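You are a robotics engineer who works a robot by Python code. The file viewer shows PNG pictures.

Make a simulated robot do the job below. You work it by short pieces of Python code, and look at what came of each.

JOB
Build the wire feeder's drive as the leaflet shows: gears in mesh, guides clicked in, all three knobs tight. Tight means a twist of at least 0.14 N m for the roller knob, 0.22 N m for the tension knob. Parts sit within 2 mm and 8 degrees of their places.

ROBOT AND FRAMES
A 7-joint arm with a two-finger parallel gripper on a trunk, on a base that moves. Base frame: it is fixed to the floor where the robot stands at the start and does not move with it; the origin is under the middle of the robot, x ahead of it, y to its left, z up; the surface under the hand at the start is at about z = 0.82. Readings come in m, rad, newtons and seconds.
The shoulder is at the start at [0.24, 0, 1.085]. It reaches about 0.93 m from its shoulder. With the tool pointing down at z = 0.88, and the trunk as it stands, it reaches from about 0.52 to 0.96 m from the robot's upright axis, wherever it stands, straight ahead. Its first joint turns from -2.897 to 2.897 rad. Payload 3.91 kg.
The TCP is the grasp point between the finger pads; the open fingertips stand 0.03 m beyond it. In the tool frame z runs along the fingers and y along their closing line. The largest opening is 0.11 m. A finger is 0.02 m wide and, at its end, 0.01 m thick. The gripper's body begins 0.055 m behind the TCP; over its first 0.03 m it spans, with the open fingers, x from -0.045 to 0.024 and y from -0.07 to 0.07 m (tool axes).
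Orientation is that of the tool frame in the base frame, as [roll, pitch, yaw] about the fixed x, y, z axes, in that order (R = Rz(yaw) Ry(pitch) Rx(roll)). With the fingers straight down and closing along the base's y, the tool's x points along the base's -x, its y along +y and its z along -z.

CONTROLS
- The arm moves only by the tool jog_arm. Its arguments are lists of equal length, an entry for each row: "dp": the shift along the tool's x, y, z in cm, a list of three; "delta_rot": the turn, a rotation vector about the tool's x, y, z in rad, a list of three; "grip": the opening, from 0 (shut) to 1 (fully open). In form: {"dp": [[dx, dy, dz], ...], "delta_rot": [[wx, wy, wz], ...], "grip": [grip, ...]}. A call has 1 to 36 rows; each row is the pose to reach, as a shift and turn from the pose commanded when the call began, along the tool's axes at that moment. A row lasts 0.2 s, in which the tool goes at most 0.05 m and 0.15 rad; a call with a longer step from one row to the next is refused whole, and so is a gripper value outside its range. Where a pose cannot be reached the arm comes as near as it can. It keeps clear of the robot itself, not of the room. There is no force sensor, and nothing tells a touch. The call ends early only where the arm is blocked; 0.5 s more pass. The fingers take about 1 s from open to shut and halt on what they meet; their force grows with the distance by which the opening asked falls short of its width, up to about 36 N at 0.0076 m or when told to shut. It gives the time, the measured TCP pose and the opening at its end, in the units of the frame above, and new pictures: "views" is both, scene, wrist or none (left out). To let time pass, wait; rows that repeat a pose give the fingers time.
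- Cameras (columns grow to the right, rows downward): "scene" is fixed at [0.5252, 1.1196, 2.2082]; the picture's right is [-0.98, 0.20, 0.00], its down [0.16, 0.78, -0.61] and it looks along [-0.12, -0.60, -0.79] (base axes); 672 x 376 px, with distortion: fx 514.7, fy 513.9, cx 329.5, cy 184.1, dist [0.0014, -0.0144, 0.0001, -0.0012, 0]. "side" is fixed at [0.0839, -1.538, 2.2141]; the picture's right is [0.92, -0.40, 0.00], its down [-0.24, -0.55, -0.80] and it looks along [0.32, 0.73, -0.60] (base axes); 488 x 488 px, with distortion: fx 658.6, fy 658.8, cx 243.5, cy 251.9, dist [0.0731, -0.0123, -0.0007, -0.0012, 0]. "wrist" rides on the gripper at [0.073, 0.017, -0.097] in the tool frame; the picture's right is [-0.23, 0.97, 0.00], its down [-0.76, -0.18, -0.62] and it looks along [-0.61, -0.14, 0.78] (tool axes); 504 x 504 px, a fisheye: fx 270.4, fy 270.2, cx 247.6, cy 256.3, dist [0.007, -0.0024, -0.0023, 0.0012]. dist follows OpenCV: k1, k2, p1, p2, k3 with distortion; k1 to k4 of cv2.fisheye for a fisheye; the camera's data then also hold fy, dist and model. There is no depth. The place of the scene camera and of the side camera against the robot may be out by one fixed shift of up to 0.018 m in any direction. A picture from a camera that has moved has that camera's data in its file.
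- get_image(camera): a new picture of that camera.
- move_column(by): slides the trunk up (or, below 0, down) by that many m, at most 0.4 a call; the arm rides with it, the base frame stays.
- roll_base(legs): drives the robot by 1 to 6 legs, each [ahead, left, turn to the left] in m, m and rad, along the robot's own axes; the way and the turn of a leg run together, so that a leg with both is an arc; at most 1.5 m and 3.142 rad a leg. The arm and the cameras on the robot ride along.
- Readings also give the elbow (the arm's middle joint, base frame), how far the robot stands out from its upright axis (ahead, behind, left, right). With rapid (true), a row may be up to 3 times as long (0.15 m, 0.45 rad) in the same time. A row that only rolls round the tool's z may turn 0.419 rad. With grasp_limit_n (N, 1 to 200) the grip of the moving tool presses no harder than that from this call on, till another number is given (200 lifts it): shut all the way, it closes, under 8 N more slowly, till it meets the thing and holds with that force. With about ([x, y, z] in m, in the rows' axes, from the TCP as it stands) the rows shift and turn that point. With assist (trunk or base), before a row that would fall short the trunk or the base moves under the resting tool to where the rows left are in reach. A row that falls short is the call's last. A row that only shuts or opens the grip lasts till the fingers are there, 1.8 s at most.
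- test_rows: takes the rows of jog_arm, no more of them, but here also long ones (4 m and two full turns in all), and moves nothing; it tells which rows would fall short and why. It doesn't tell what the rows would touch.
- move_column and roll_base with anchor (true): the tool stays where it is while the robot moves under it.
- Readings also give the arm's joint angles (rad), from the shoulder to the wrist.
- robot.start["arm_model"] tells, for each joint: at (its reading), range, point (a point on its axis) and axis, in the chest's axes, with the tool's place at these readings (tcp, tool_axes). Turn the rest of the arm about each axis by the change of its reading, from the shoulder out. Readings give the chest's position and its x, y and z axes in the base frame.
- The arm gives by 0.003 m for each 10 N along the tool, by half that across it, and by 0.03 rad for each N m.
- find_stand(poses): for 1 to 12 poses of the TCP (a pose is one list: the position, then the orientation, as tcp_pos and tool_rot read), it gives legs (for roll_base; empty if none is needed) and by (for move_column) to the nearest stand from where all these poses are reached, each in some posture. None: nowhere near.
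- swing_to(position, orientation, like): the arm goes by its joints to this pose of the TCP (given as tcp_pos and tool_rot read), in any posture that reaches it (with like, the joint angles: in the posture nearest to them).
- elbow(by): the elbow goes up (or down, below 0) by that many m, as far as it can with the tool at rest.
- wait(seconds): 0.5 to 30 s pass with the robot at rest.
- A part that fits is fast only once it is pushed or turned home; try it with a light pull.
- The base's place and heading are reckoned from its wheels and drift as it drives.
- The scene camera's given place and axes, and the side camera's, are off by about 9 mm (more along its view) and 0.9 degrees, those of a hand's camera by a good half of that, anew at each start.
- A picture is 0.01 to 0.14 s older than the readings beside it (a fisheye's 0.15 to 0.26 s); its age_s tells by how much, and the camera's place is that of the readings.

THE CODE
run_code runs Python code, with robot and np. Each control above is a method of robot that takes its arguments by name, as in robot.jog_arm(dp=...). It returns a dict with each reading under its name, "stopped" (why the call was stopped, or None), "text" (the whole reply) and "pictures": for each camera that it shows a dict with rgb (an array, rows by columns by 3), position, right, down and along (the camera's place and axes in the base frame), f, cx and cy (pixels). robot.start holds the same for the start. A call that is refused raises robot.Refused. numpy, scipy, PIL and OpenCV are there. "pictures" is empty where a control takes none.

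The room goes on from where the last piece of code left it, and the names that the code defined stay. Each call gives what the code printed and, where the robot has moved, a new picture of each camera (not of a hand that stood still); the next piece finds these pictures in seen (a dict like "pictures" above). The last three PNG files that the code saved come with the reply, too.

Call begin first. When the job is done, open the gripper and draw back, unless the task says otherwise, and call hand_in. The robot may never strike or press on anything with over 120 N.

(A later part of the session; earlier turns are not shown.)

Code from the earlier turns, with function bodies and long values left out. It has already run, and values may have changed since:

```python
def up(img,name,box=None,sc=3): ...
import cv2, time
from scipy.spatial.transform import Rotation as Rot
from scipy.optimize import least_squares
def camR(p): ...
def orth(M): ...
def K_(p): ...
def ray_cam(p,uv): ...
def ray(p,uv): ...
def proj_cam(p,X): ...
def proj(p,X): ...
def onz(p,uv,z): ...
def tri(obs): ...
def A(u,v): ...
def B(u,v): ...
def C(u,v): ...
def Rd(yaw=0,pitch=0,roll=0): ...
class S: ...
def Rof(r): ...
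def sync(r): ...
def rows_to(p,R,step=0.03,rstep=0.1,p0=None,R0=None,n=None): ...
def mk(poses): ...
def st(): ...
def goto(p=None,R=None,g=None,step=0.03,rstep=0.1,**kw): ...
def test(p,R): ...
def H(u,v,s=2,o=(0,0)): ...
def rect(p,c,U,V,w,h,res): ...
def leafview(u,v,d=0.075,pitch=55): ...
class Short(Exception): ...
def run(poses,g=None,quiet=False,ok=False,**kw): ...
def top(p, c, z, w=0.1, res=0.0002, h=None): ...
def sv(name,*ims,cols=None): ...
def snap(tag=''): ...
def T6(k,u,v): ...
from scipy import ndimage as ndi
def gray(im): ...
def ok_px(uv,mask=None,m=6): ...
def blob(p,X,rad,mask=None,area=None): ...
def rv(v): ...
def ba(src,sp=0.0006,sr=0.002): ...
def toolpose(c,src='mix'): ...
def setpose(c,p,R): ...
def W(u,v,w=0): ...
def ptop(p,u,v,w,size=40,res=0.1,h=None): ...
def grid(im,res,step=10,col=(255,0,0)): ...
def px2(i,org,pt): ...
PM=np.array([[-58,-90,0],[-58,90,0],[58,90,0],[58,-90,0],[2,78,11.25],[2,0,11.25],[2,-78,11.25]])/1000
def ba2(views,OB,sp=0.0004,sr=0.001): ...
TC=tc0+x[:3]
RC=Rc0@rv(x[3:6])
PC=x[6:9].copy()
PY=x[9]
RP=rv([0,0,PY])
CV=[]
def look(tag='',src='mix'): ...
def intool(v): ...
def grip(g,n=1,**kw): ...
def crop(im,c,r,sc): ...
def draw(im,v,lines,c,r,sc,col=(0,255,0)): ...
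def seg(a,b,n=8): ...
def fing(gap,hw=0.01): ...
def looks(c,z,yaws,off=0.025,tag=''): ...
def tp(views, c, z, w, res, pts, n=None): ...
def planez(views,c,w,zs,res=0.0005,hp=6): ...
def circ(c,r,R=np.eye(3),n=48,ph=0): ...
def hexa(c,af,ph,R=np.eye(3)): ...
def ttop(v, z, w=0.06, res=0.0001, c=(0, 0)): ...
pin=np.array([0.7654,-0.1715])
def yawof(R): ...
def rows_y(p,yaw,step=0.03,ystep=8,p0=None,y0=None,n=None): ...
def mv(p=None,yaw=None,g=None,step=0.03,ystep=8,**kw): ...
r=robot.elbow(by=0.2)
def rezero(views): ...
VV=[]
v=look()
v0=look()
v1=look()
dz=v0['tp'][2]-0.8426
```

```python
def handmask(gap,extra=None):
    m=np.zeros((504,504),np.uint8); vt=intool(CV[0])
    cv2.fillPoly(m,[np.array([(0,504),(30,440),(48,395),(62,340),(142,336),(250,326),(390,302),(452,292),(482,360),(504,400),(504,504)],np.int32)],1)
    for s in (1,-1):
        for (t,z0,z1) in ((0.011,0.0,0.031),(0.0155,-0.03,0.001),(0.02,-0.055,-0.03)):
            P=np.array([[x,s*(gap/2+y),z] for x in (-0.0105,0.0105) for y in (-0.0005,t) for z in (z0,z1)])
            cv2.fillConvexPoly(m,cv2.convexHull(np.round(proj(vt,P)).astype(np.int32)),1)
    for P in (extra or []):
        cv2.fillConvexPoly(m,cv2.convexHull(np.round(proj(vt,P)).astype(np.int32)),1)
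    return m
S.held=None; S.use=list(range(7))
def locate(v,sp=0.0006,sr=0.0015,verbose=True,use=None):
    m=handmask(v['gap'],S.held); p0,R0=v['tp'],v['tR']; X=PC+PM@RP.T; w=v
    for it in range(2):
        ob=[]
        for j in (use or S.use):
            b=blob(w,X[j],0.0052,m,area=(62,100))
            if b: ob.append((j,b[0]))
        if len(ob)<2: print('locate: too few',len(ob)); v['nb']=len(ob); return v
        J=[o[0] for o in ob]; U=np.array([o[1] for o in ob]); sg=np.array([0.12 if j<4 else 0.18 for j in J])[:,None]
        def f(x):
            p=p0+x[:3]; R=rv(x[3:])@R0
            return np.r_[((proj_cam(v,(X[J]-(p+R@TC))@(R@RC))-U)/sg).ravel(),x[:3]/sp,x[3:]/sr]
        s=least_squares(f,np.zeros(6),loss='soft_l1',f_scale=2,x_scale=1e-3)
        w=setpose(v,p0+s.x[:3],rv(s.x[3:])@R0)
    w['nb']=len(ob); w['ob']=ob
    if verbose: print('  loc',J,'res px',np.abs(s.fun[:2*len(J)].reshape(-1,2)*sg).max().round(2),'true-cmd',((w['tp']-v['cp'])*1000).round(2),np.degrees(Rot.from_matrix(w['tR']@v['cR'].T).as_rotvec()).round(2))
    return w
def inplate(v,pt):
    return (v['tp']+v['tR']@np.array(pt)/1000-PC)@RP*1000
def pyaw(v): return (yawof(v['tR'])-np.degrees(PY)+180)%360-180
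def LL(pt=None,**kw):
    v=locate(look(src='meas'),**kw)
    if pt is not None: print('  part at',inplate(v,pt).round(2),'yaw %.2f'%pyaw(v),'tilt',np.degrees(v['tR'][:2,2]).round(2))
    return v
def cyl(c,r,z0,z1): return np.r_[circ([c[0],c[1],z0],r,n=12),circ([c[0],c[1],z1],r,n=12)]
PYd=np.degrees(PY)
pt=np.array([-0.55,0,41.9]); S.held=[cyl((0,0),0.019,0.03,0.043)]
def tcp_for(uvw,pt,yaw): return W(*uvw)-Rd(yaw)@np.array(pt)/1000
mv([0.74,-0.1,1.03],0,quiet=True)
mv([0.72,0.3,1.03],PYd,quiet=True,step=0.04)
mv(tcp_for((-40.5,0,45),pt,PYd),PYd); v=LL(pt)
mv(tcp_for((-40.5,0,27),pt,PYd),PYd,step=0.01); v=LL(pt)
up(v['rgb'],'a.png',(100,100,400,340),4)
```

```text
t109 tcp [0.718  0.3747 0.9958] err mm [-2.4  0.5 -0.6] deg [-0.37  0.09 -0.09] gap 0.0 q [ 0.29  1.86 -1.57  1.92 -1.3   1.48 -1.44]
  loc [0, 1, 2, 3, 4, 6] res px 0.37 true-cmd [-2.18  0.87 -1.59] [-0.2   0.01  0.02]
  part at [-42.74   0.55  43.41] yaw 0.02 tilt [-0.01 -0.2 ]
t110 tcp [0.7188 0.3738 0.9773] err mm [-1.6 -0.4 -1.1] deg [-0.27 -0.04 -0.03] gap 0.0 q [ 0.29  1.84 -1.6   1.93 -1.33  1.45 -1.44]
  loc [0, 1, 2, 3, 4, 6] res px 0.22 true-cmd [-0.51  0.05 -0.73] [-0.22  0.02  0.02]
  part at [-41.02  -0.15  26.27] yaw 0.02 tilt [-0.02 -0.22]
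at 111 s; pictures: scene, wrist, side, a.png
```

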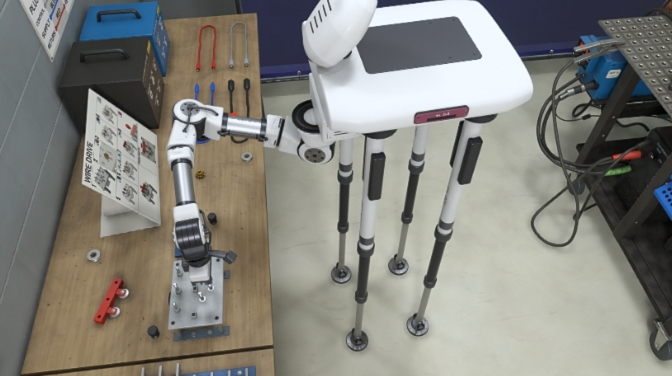

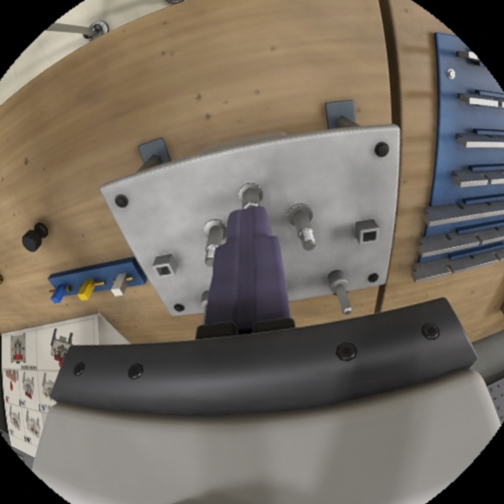

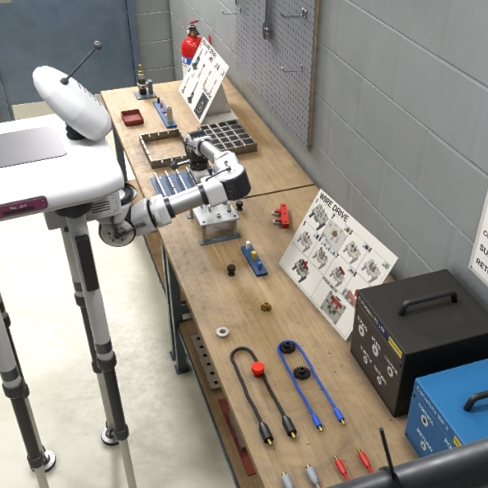

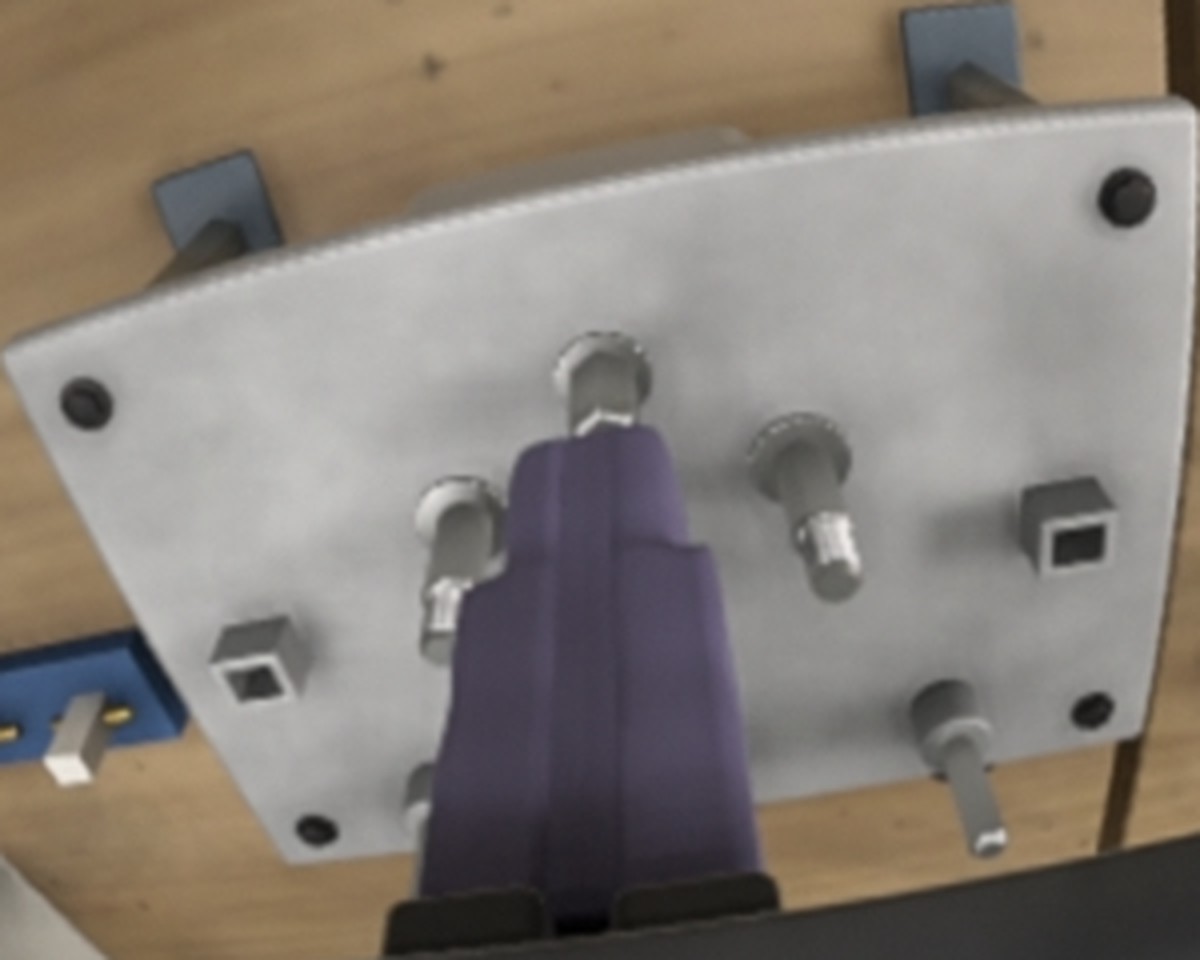

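```python
S.held=None
def fixed(cam,X,r=25,sc=10):
    p=robot.get_image(camera=cam)['pictures'][cam]; return crop(p['rgb'],proj(p,X)[0],r,sc)
mv(S.p+[0,0,0.06],quiet=True)
mv([0.75,-0.12,1.02],0,g=1.0,step=0.04,quiet=True)
pin=np.array([0.75,-0.125])
def looks(c,z,yaws,off=0.03,tag=''):
    out=[]
    for y in yaws:
        R=Rd(y,0); mv(np.array([c[0],c[1],z])-R[:,0]*off,y,quiet=True); out.append(look(tag)); st()
    return out
VP=looks(pin,0.895,[0,-90,-180])
sv('a.png',*[grid(top(v,pin,0.83,0.07,0.00014),0.14) for v in VP])
```

```text
t117 tcp [ 0.7794 -0.1241  0.8952] err mm [-0.6  0.9  0.2] deg [-0.15  0.17 -0.03] gap 0.1098 q [ 1.42  1.55 -1.61  1.93 -1.61  1.54 -2.63]
t120 tcp [ 0.7497 -0.1545  0.8945] err mm [-0.3  0.5 -0.5] deg [ 0.    0.15 -0.1 ] gap 0.1098 q [ 1.54  1.51 -1.6   1.97 -1.64  1.57 -1.13]
t123 tcp [ 0.7203 -0.1261  0.8957] err mm [ 0.3 -1.1  0.7] deg [-0.09 -0.29  0.17] gap 0.1098 q [ 1.58  1.48 -1.57  2.12 -1.65  1.62  0.53]
at 123 s; pictures: scene, wrist, side, a.png
```

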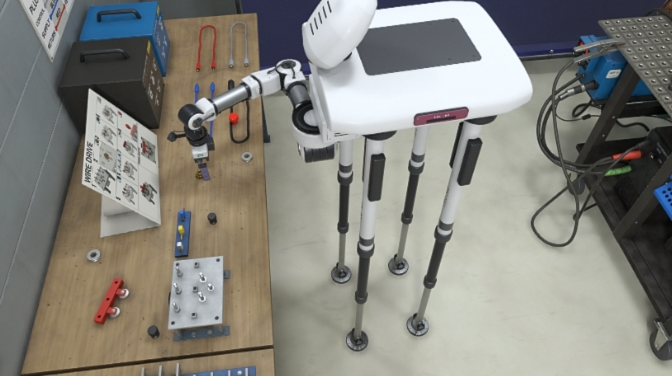

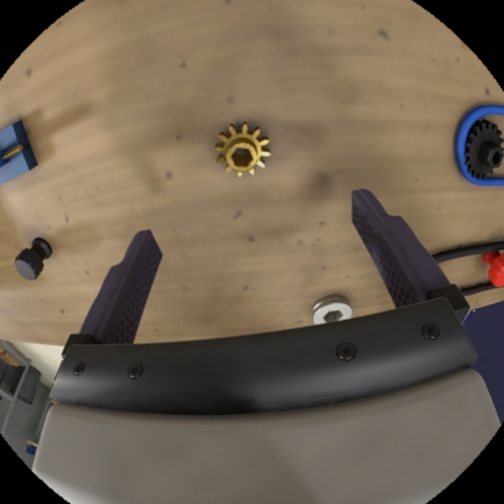

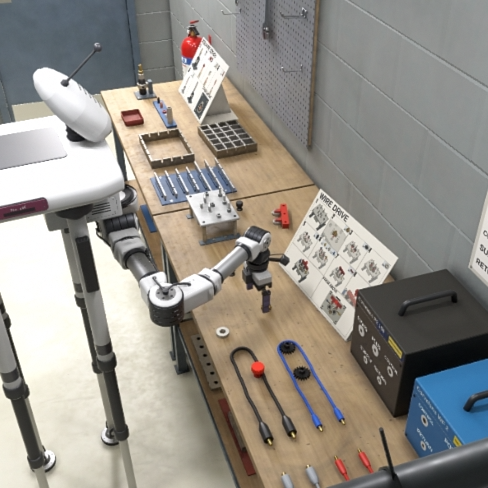

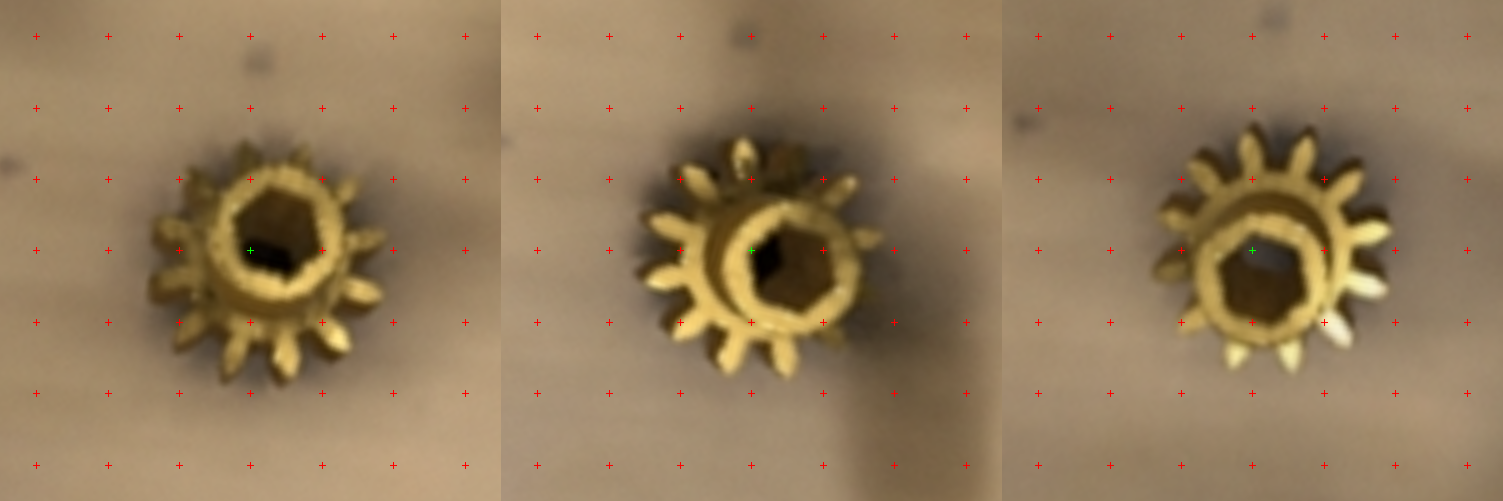

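```python
a=(VP,pin,0.83,0.07,0.00014)
X,e=tp(*a,[(277,233),(792,267),(1262,280)]); print('hub',X,e); pin=X[:2]
def teeth(v,c,z,r0,r1,N,sign=1,ch=None):
    # phase of the teeth (deg, base frame, mod 360/N)
    a=np.radians(np.arange(0,360,1.)); rs=np.linspace(r0,r1,6)
    P=np.array([c[0],c[1],z])+rs[:,None,None]*np.c_[np.cos(a),np.sin(a),0*a][None]
    uv=proj(v,P.reshape(-1,3)).reshape(6,-1,2).astype(np.float32)
    g=cv2.remap(gray(v['rgb']) if ch is None else ch(v['rgb']),uv[...,0],uv[...,1],cv2.INTER_LINEAR).mean(0)
    f=(sign*(g-g.mean())*np.exp(1j*N*a)).mean()
    return np.degrees(np.angle(f))/N,abs(f)
for v in VP: print(teeth(v,pin,0.8306,0.0125,0.0155,12))
sv('a.png',*[grid(top(v,pin,0.8426,0.03,0.00007),0.07,5) for v in VP])
```

```text
hub [ 0.749  -0.1274  0.8406] [array([ 0.1, -0.2]), array([0.4, 0.1]), array([0.1, 0.2])]
(np.float64(10.900277421346807), np.float64(12.418050464090346))
(np.float64(11.509641671897988), np.float64(18.110605050882004))
(np.float64(12.427431562862267), np.float64(21.082488621298143))
at 123 s; pictures: a.png
```

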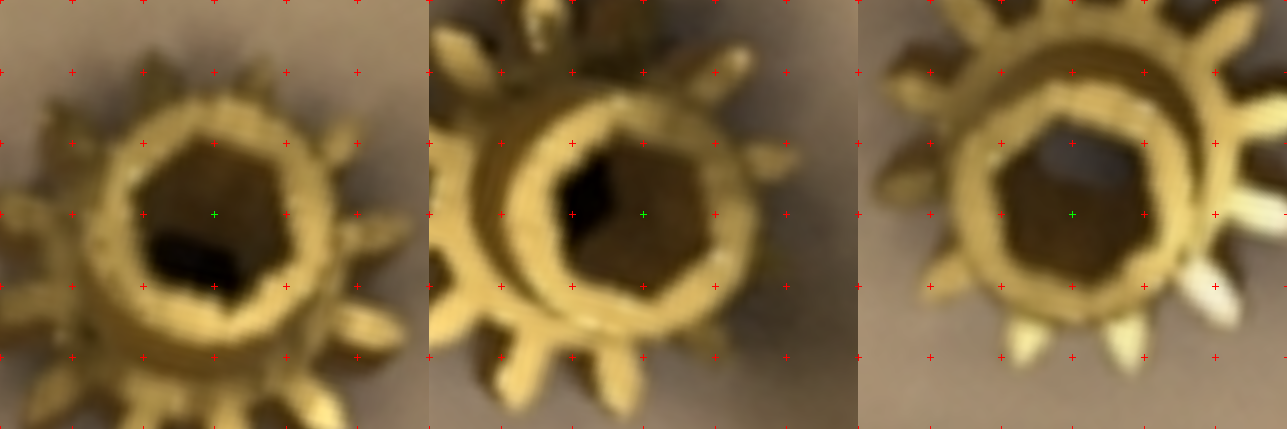

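```python
mv([pin[0],pin[1],0.89],11.7-60,g=0.32,quiet=True)
mv([pin[0],pin[1],0.8612],step=0.01); v=look()
grip(0.2,quiet=True); grip(0.0); v0=look()
mv(S.p+[0,0,0.006],step=0.003); v1=look()
robot.wait(seconds=4); v2=look(); print(v2['gap'])
p=S.p.copy()
for d in ([0,0.06,0],[0,0,0],[-0.05,0.03,0.0],[0,0,0]):
    mv(p+d,step=0.03)
v3=look()
dz=v0['tp'][2]-0.8416; print(dz,v0['tp'])
sv('a.png',*[grid(ttop(w,dz,0.05),0.1,5) for w in (v,v0,v1,v2,v3)],cols=3)
```

```text
t128 tcp [ 0.7482 -0.1275  0.86  ] err mm [-0.8 -0.1 -1.2] deg [0.15 0.01 0.14] gap 0.0354 q [ 1.51  1.49 -1.67  2.01 -1.68  1.52 -1.79]
t130 tcp [ 0.7482 -0.1276  0.8602] err mm [-0.8 -0.2 -1. ] deg [0.15 0.01 0.14] gap 0.0167 q [ 1.51  1.49 -1.67  2.01 -1.68  1.52 -1.78]
t131 tcp [ 0.7483 -0.1274  0.8669] err mm [-0.7 -0.  -0.3] deg [0.15 0.01 0.14] gap 0.0167 q [ 1.51  1.5  -1.66  2.02 -1.67  1.52 -1.78]
0.0167
t138 tcp [ 0.7475 -0.0658  0.8675] err mm [-1.5  1.6  0.3] deg [0.15 0.01 0.14] gap 0.0167 q [ 1.42  1.49 -1.66  2.11 -1.68  1.54 -1.61]
t139 tcp [ 0.7471 -0.1259  0.8708] err mm [-1.9  1.5  3.6] deg [ 0.1  -0.03  0.14] gap 0.0167 q [ 1.51  1.51 -1.65  2.02 -1.66  1.52 -1.78]
t140 tcp [ 0.6975 -0.0968  0.8674] err mm [-1.5  0.6  0.2] deg [0.15 0.01 0.14] gap 0.0167 q [ 1.6   1.5  -1.67  2.22 -1.68  1.53 -1.68]
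t140 tcp [ 0.7493 -0.1275  0.868 ] err mm [ 0.3 -0.1  0.8] deg [0.15 0.18 0.14] gap 0.0167 q [ 1.5   1.51 -1.66  2.01 -1.66  1.52 -1.78]
0.018888648820203024 [ 0.7482 -0.1275  0.8605]
at 141 s; pictures: scene, wrist, side, a.png
```

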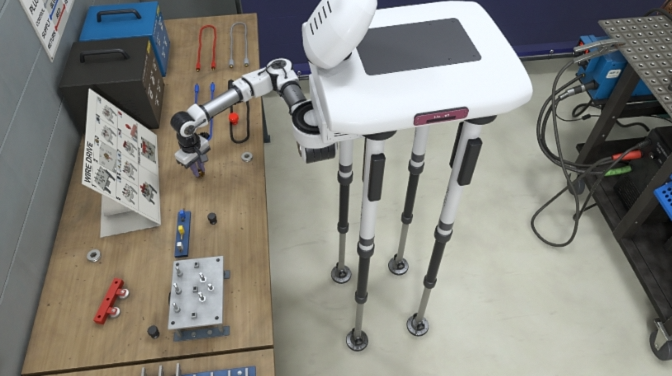

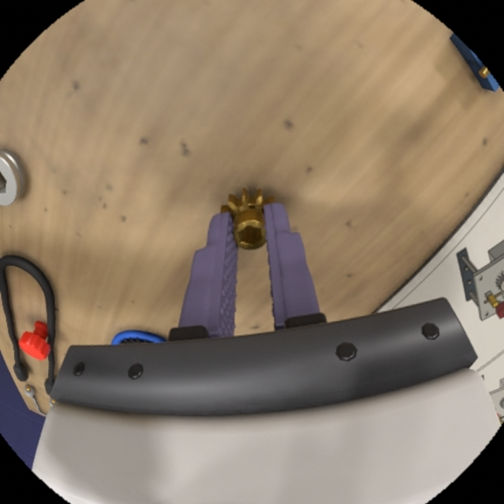

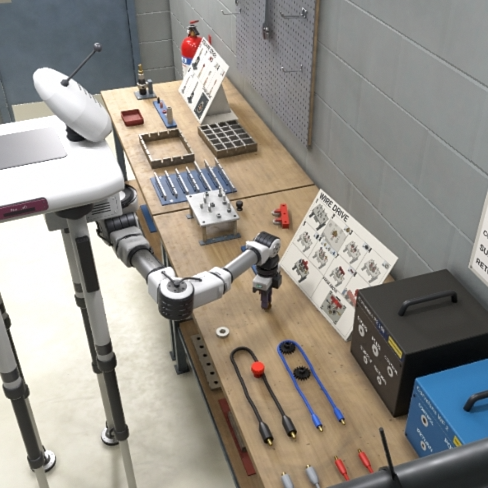

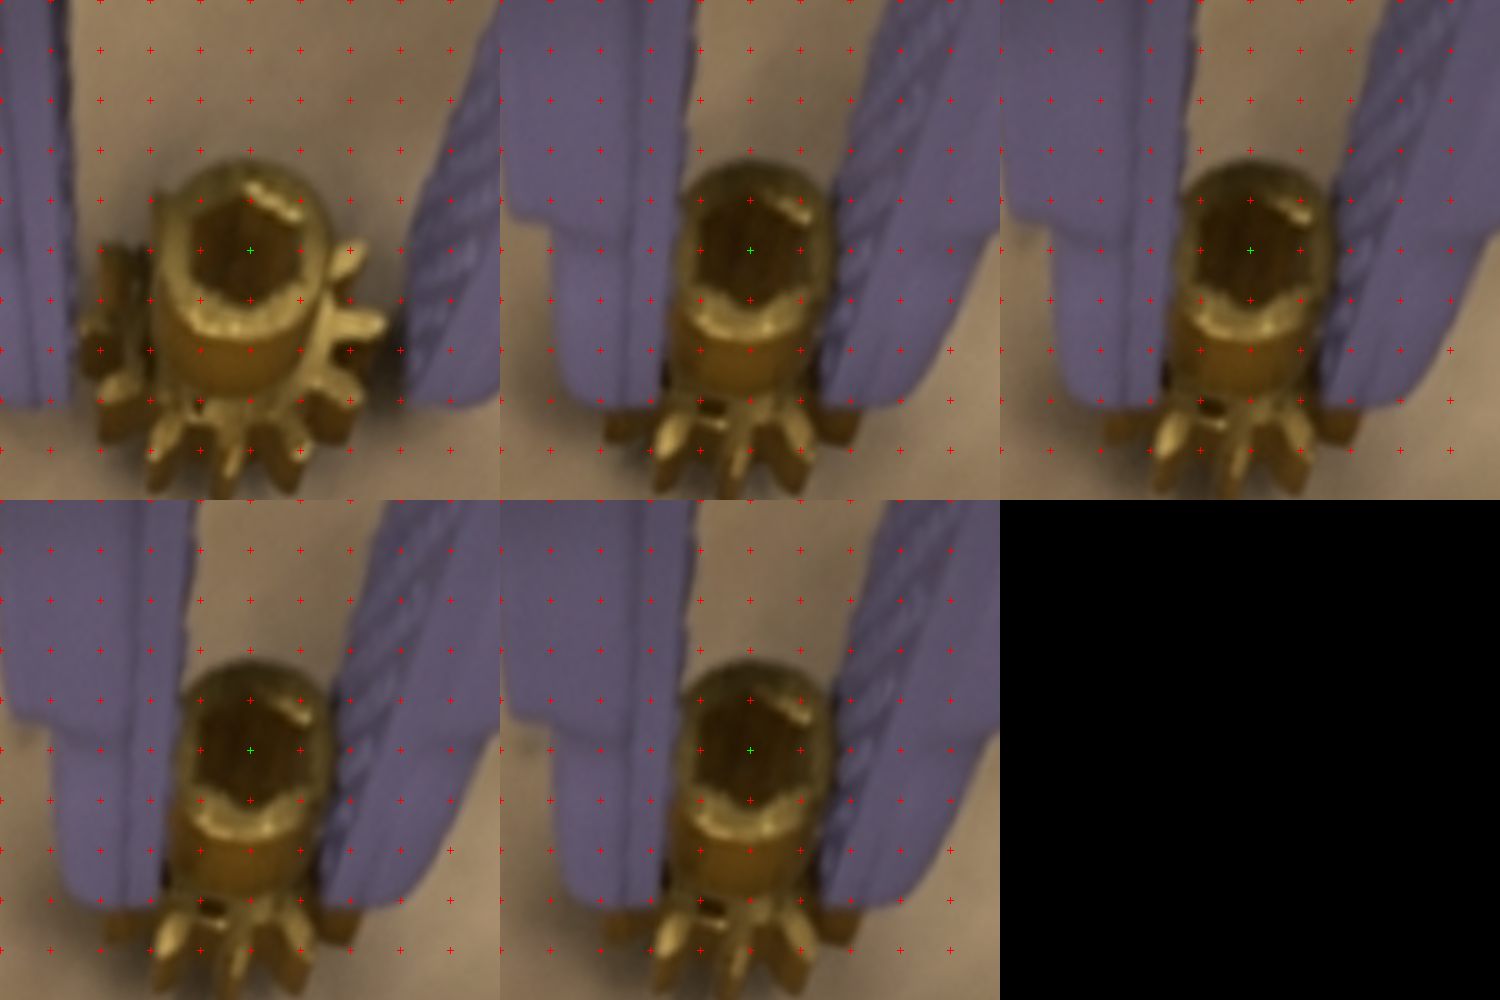

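```python
class Lost(Exception): pass
def carry(p,yaw=None,step=0.02,seglen=0.08):
    g0=S.r['finger_gap']; p0=S.p.copy(); y0=S.yaw; p=np.array(p,float); yaw=y0 if yaw is None else yaw
    n=max(1,int(np.ceil(np.linalg.norm(p-p0)/seglen)))
    for i in range(1,n+1):
        mv(p0+(p-p0)*i/n,y0+(yaw-y0)*i/n,step=step,quiet=True)
        if abs(S.r['finger_gap']-g0)>0.0015: st(); raise Lost()
    st()
pt=np.array([-0.15,0,39.2]); S.held=[cyl((0,0),0.019,0.028,0.041)]
carry([0.70,-0.10,0.875],PYd)
carry([0.68,-0.02,0.90])
carry([0.66,0.18,0.90])
carry([0.66,0.20,0.995],step=0.012,seglen=0.03)
carry(tcp_for((-40.5,0,45),pt,PYd)); v=LL(pt)
mv(tcp_for((-40.5,0,27),pt,PYd),PYd,step=0.006); v=LL(pt)
up(v['rgb'],'a.png',(100,100,400,340),4)
```

```text
t143 tcp [ 0.6978 -0.0986  0.8767] err mm [-2.2  1.4  1.7] deg [ 0.15 -0.01  0.08] gap 0.0167 q [ 1.6   1.55 -1.66  2.22 -1.64  1.5  -2.44]
t145 tcp [ 0.6811 -0.0199  0.9018] err mm [1.1 0.1 1.8] deg [ 0.03 -0.   -0.03] gap 0.0167 q [ 1.49  1.57 -1.61  2.37 -1.6   1.54 -2.18]
t149 tcp [0.6601 0.181  0.9004] err mm [0.1 1.  0.4] deg [ 0.03 -0.   -0.03] gap 0.0167 q [ 0.9   1.57 -1.59  2.44 -1.59  1.55 -1.52]
t153 tcp [0.6596 0.2009 0.9966] err mm [-0.4  0.9  1.6] deg [ 0.15 -0.01 -0.03] gap 0.0167 q [ 0.83  1.69 -1.32  2.38 -1.31  1.65 -1.48]
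t156 tcp [0.7219 0.3749 0.9927] err mm [ 1.1  0.8 -1. ] deg [ 0.03 -0.   -0.03] gap 0.0167 q [ 0.29  1.74 -1.46  1.91 -1.38  1.61 -1.43]
  loc [0, 1, 2, 4, 6] res px 0.24 true-cmd [ 1.    0.28 -1.16] [0.1  0.06 0.01]
  part at [-39.57   0.42  43.84] yaw 0.01 tilt [-0.06  0.1 ]
t158 tcp [0.7209 0.3757 0.9755] err mm [ 0.1  1.6 -0.2] deg [ 0.03 -0.   -0.03] gap 0.0167 q [ 0.29  1.72 -1.5   1.92 -1.41  1.59 -1.42]
  loc [0, 1, 2, 4, 6] res px 0.3 true-cmd [-0.53  1.72 -1.07] [0.09 0.08 0.01]
  part at [-41.23   1.73  25.93] yaw 0.01 tilt [-0.08  0.09]
at 159 s; pictures: scene, wrist, side, a.png
```

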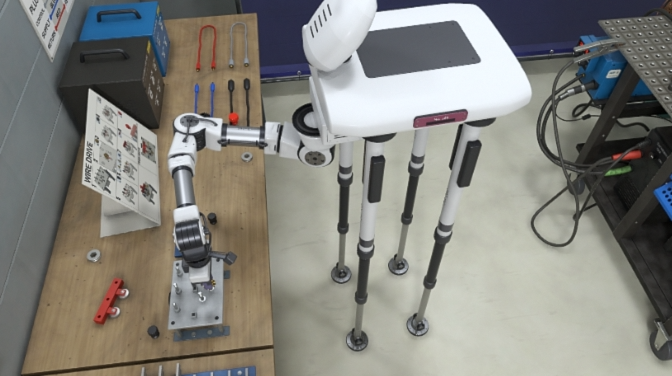

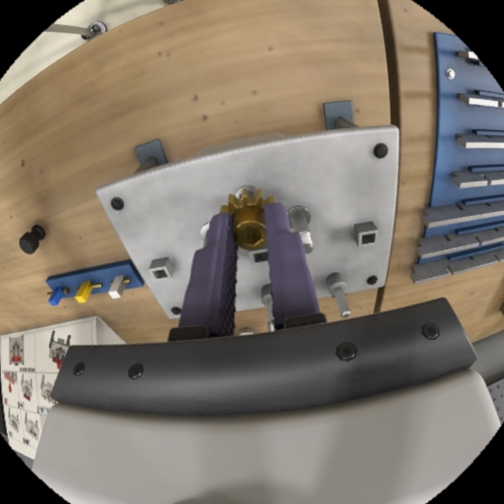

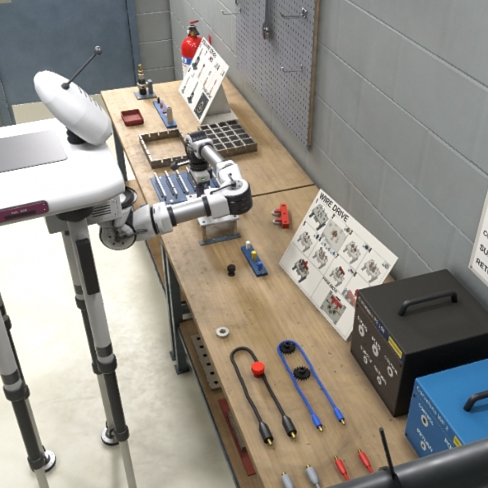

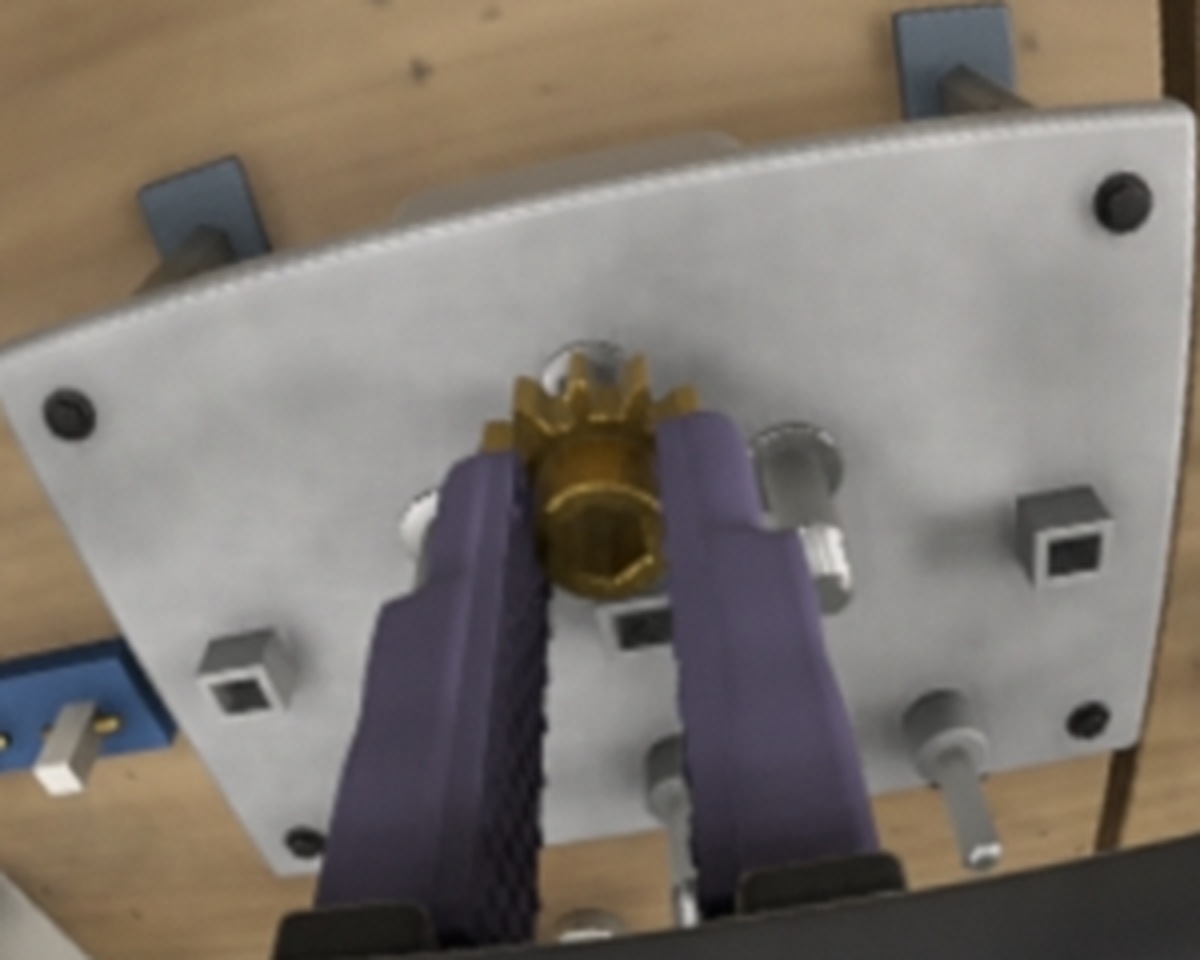

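```python
def nudge(duvw,dyaw=0,step=0.004,**kw):
    return mv(S.p+RP@np.array(duvw,float)/1000,S.yaw+dyaw,step=step,quiet=True,**kw)
def servo(uvw,pt,yaw=None,tol=0.2,n=5,v=None,ztol=0.6):
    v=v or LL(pt)
    for i in range(n):
        e=np.array(uvw)-inplate(v,pt); ey=0 if yaw is None else (yaw-pyaw(v)+180)%360-180
        if np.hypot(e[0],e[1])<tol and abs(e[2])<ztol and abs(ey)<0.3: break
        nudge(e,ey); v=LL(pt)
    return v
v=servo((-40.5,0,23.5),pt,0,v=v)
```

```text
loc [0, 1, 2, 4, 6] res px 0.25 true-cmd [-0.58  1.36  0.2 ] [0.07 0.07 0.04]
  part at [-40.51  -0.37  24.77] yaw 0.03 tilt [-0.07  0.07]
  loc [0, 1, 2, 4, 6] res px 0.24 true-cmd [-0.43  1.02 -0.27] [0.06 0.07 0.06]
  part at [-40.32  -0.34  23.03] yaw 0.01 tilt [-0.07  0.06]
  loc [0, 1, 2, 4, 6] res px 0.25 true-cmd [-0.26  0.65 -0.69] [0.06 0.07 0.07]
  part at [-40.3   -0.35  23.07] yaw 0.01 tilt [-0.07  0.06]
  loc [0, 1, 2, 4, 6] res px 0.23 true-cmd [ 0.01  0.21 -0.29] [0.11 0.08 0.1 ]
  part at [-40.21  -0.38  23.91] yaw 0.03 tilt [-0.08  0.11]
  loc [0, 1, 2, 4, 6] res px 0.28 true-cmd [-0.48  1.09 -0.15] [0.04 0.04 0.09]
  part at [-41.02   0.79  23.63] yaw -0.01 tilt [-0.04  0.04]
at 163 s; pictures: scene, wrist, side
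```

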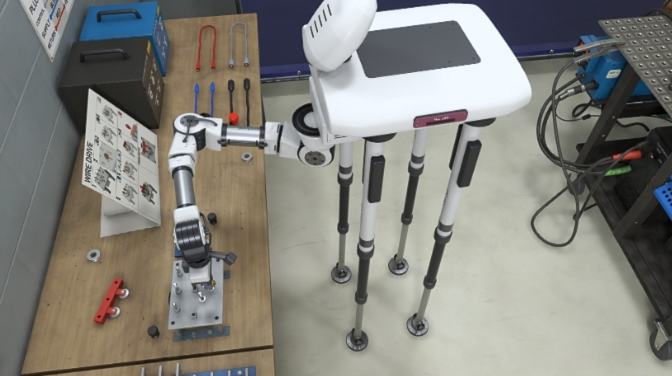

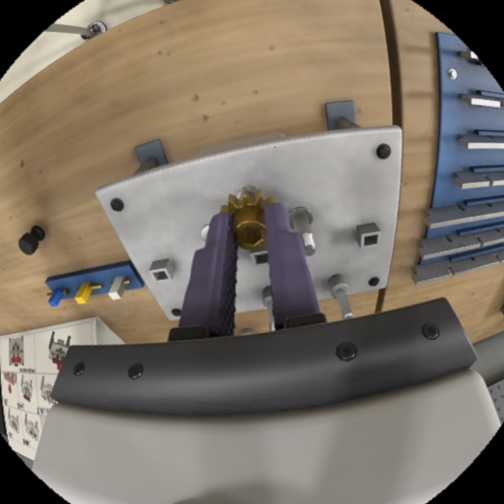

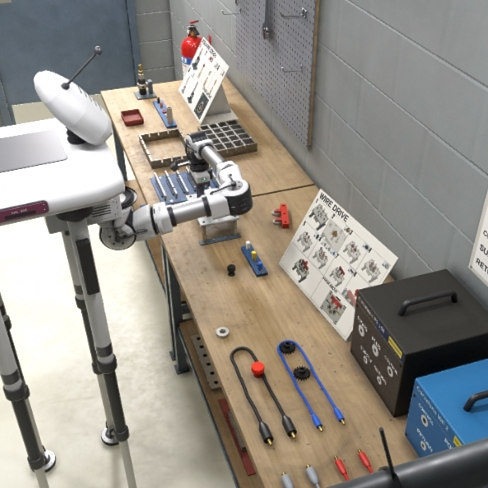

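```python
import copy
def ptshift(va,vb,z,c=(0,0),w=0.016):
    a=gray(ttop(va,z,w,0.0001,c)); b=gray(ttop(vb,z,w,0.0001,c))
    a=a-ndi.gaussian_filter(a,15); b=b-ndi.gaussian_filter(b,15)
    (sx,sy),r=cv2.phaseCorrelate(ndi.gaussian_filter(a,2),ndi.gaussian_filter(b,2),cv2.createHanningWindow(a.shape[::-1],cv2.CV_32F))
    return round(sy*0.1,2),round(-sx*0.1,2)
vref=v
nudge((0.4,-0.7,-1.5)); v=LL(pt)
VS=[]
for i in range(4):
    nudge((0,0,-1.5)); v=LL(pt); VS.append(v)
    if v['tp'][2]-v['cp'][2]>0.002: break
sv('a.png',*[grid(ttop(w,dz,0.05),0.1,5) for w in [vref]+VS],cols=3)
```

```text
loc [0, 1, 2, 4, 6] res px 0.24 true-cmd [-1.05  0.77 -0.48] [0.09 0.05 0.14]
  part at [-41.18  -0.24  21.8 ] yaw 0.04 tilt [-0.05  0.09]
  loc [0, 1, 2, 4, 6] res px 0.21 true-cmd [-0.31  0.98  0.22] [0.07 0.09 0.08]
  part at [-40.48   0.01  21.  ] yaw -0.02 tilt [-0.09  0.07]
  loc [0, 1, 2, 4, 6] res px 0.26 true-cmd [-0.37  0.96  0.48] [0.09 0.1  0.13]
  part at [-40.55  -0.    19.77] yaw 0.03 tilt [-0.1   0.09]
  loc [0, 1, 2, 4, 6] res px 0.19 true-cmd [-0.37  0.95  0.27] [0.11 0.07 0.13]
  part at [-40.53   0.    18.06] yaw 0.03 tilt [-0.07  0.11]
  loc [0, 1, 2, 4, 6] res px 0.29 true-cmd [-0.38  1.11  0.05] [0.05 0.06 0.11]
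  part at [-40.55   0.13  16.34] yaw 0.01 tilt [-0.06  0.05]
at 169 s; pictures: scene, wrist, side, a.png
```

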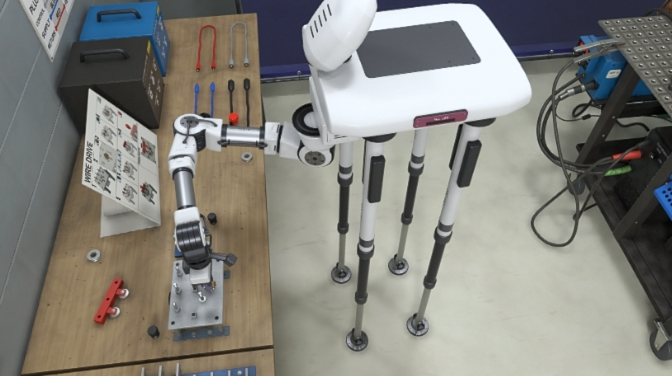

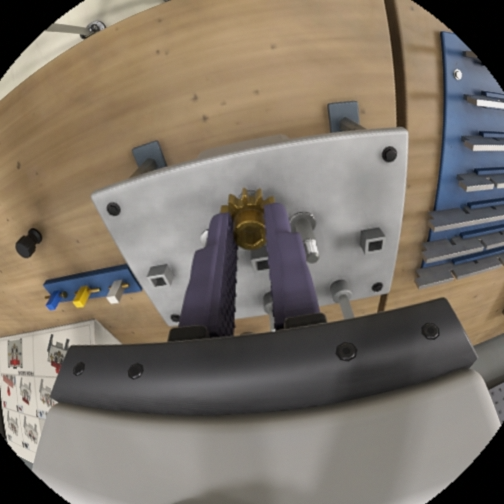

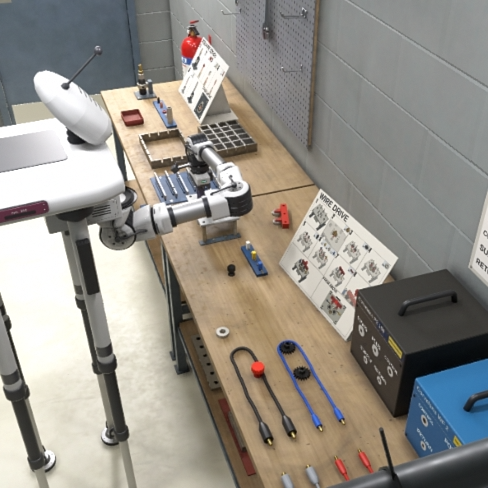

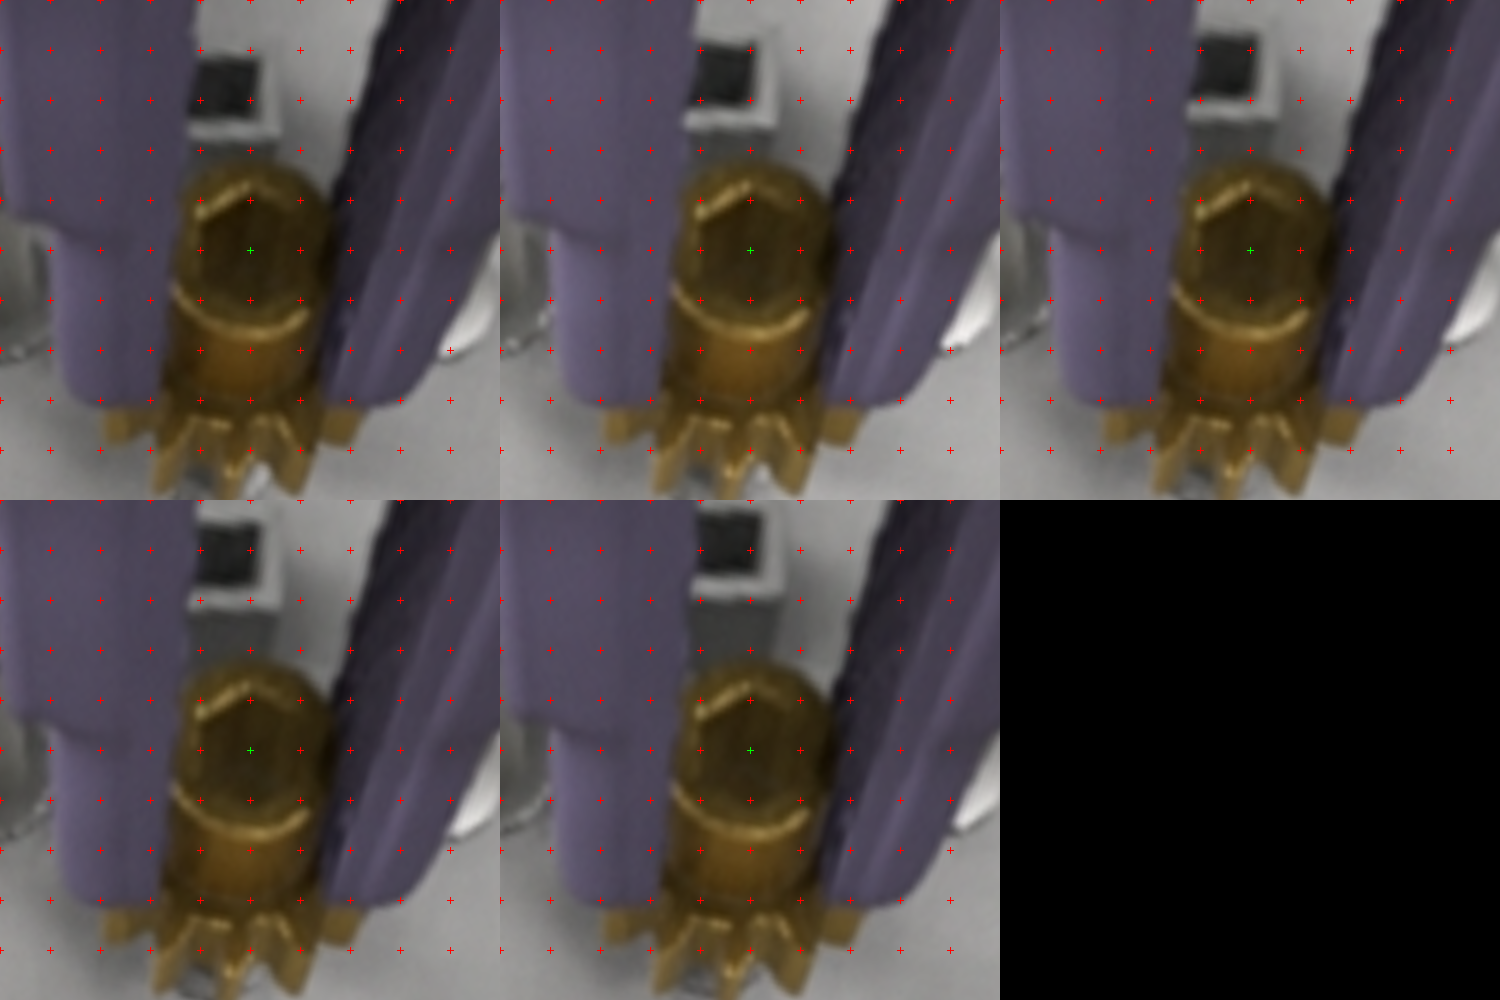

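```python
def descend(pt,zmin,step=2.0,lag=2.0,base=None,v=None,n=30):
    v=v or LL(pt); base=(v['tp'][2]-v['cp'][2])*1000 if base is None else base
    for i in range(n):
        if inplate(v,pt)[2]<zmin: break
        nudge((0,0,-step)); v=LL(pt)
        if (v['tp'][2]-v['cp'][2])*1000-base>lag: print('  blocked'); break
    return v
v=descend(pt,-2,2.0,2.0,0,v)
sv('a.png',grid(ttop(v,dz,0.05),0.1,5),crop(v['rgb'],(250,220),50,5))
```

```text
loc [0, 1, 2, 4, 6] res px 0.27 true-cmd [-0.31  1.13  0.29] [0.07 0.08 0.11]
  part at [-40.49   0.16  14.57] yaw 0.01 tilt [-0.08  0.07]
  loc [0, 1, 2, 4, 6] res px 0.24 true-cmd [-0.26  1.14  0.53] [0.08 0.09 0.12]
  part at [-40.45   0.18  12.82] yaw 0.02 tilt [-0.09  0.08]
  loc [0, 1, 2, 4, 6] res px 0.33 true-cmd [-0.26  1.17  0.3 ] [0.08 0.08 0.12]
  part at [-40.44   0.21  10.58] yaw 0.02 tilt [-0.08  0.08]
  loc [0, 1, 2, 4, 6] res px 0.26 true-cmd [-0.21  1.18  0.54] [0.1  0.1  0.13]
  part at [-40.41   0.24   8.83] yaw 0.03 tilt [-0.1  0.1]
  loc [0, 1, 2, 4, 6] res px 0.29 true-cmd [-0.21  1.24  0.3 ] [0.08 0.12 0.11]
  part at [-40.42   0.28   6.59] yaw 0.01 tilt [-0.12  0.08]
  loc [0, 1, 2, 4, 6] res px 0.27 true-cmd [-0.23  1.24  0.58] [0.06 0.1  0.13]
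  part at [-40.44   0.27   4.87] yaw 0.03 tilt [-0.1   0.06]
  loc [0, 1, 2, 4, 6] res px 0.33 true-cmd [-0.24  1.26  0.93] [0.07 0.11 0.11]
  part at [-40.45   0.29   3.21] yaw 0.01 tilt [-0.11  0.07]
  loc [0, 1, 2, 4, 6] res px 0.33 true-cmd [-0.29  1.26  2.92] [0.09 0.04 0.1 ]
  part at [-40.46   0.31   3.2 ] yaw -0.00 tilt [-0.04  0.09]
  blocked
at 177 s; pictures: scene, wrist, side, a.png
```

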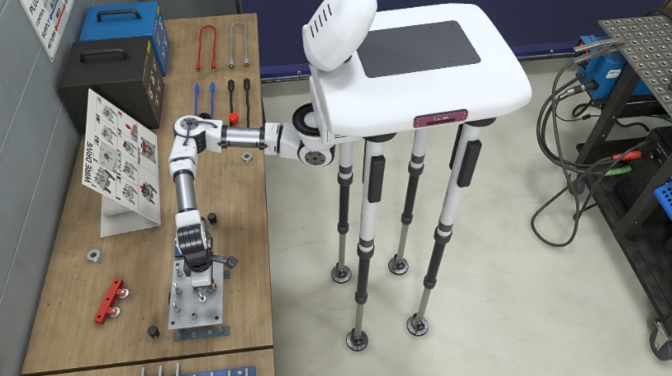

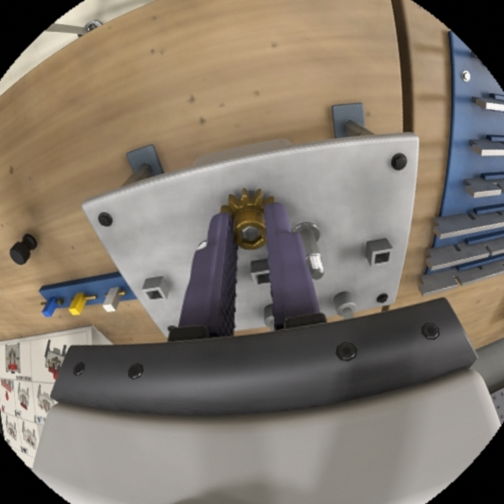

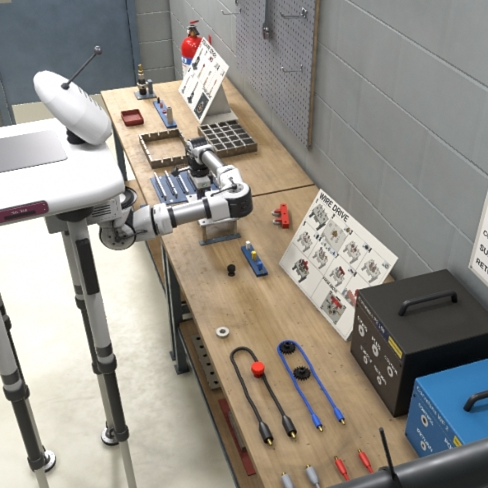

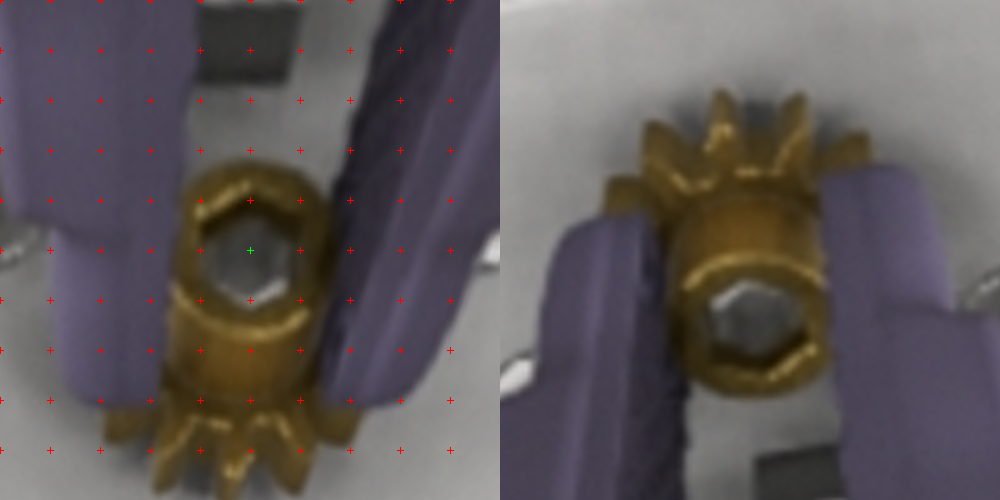

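```python
nudge((0,0,2)); grip(0.24,quiet=True); nudge((0,0,40),step=0.01); S.held=None
VS=[]
for y,d in ((PYd,(0,0,0)),(PYd-90,(0,-30,0)),(PYd+70,(0,30,0))):
    mv(W(-30+d[0],d[1],95),y,g=1.0,quiet=True); VS.append(LL())
sv('a.png',*[grid(ptop(w,-40.5,0,z,44,0.1),0.1,5) for z in (23,11.5) for w in VS],cols=3)
sv('b.png',*[grid(ptop(CV[i],-40.5,0,2,26,0.06),0.06,2) for i in (4,6,12,5,7,14)],cols=3)
```

```text
loc [0, 1, 3, 5, 6] res px 0.16 true-cmd [0.55 0.64 0.86] [-0.25  0.14  0.08]
  loc [0, 1, 4, 5, 6] res px 0.17 true-cmd [-0.19  0.12  0.79] [0.09 0.16 0.01]
  loc [0, 1, 2, 3, 4, 5, 6] res px 0.28 true-cmd [-0.06  0.51  0.44] [ 0.07 -0.02 -0.05]
at 189 s; pictures: scene, wrist, side, a.png, b.png
```

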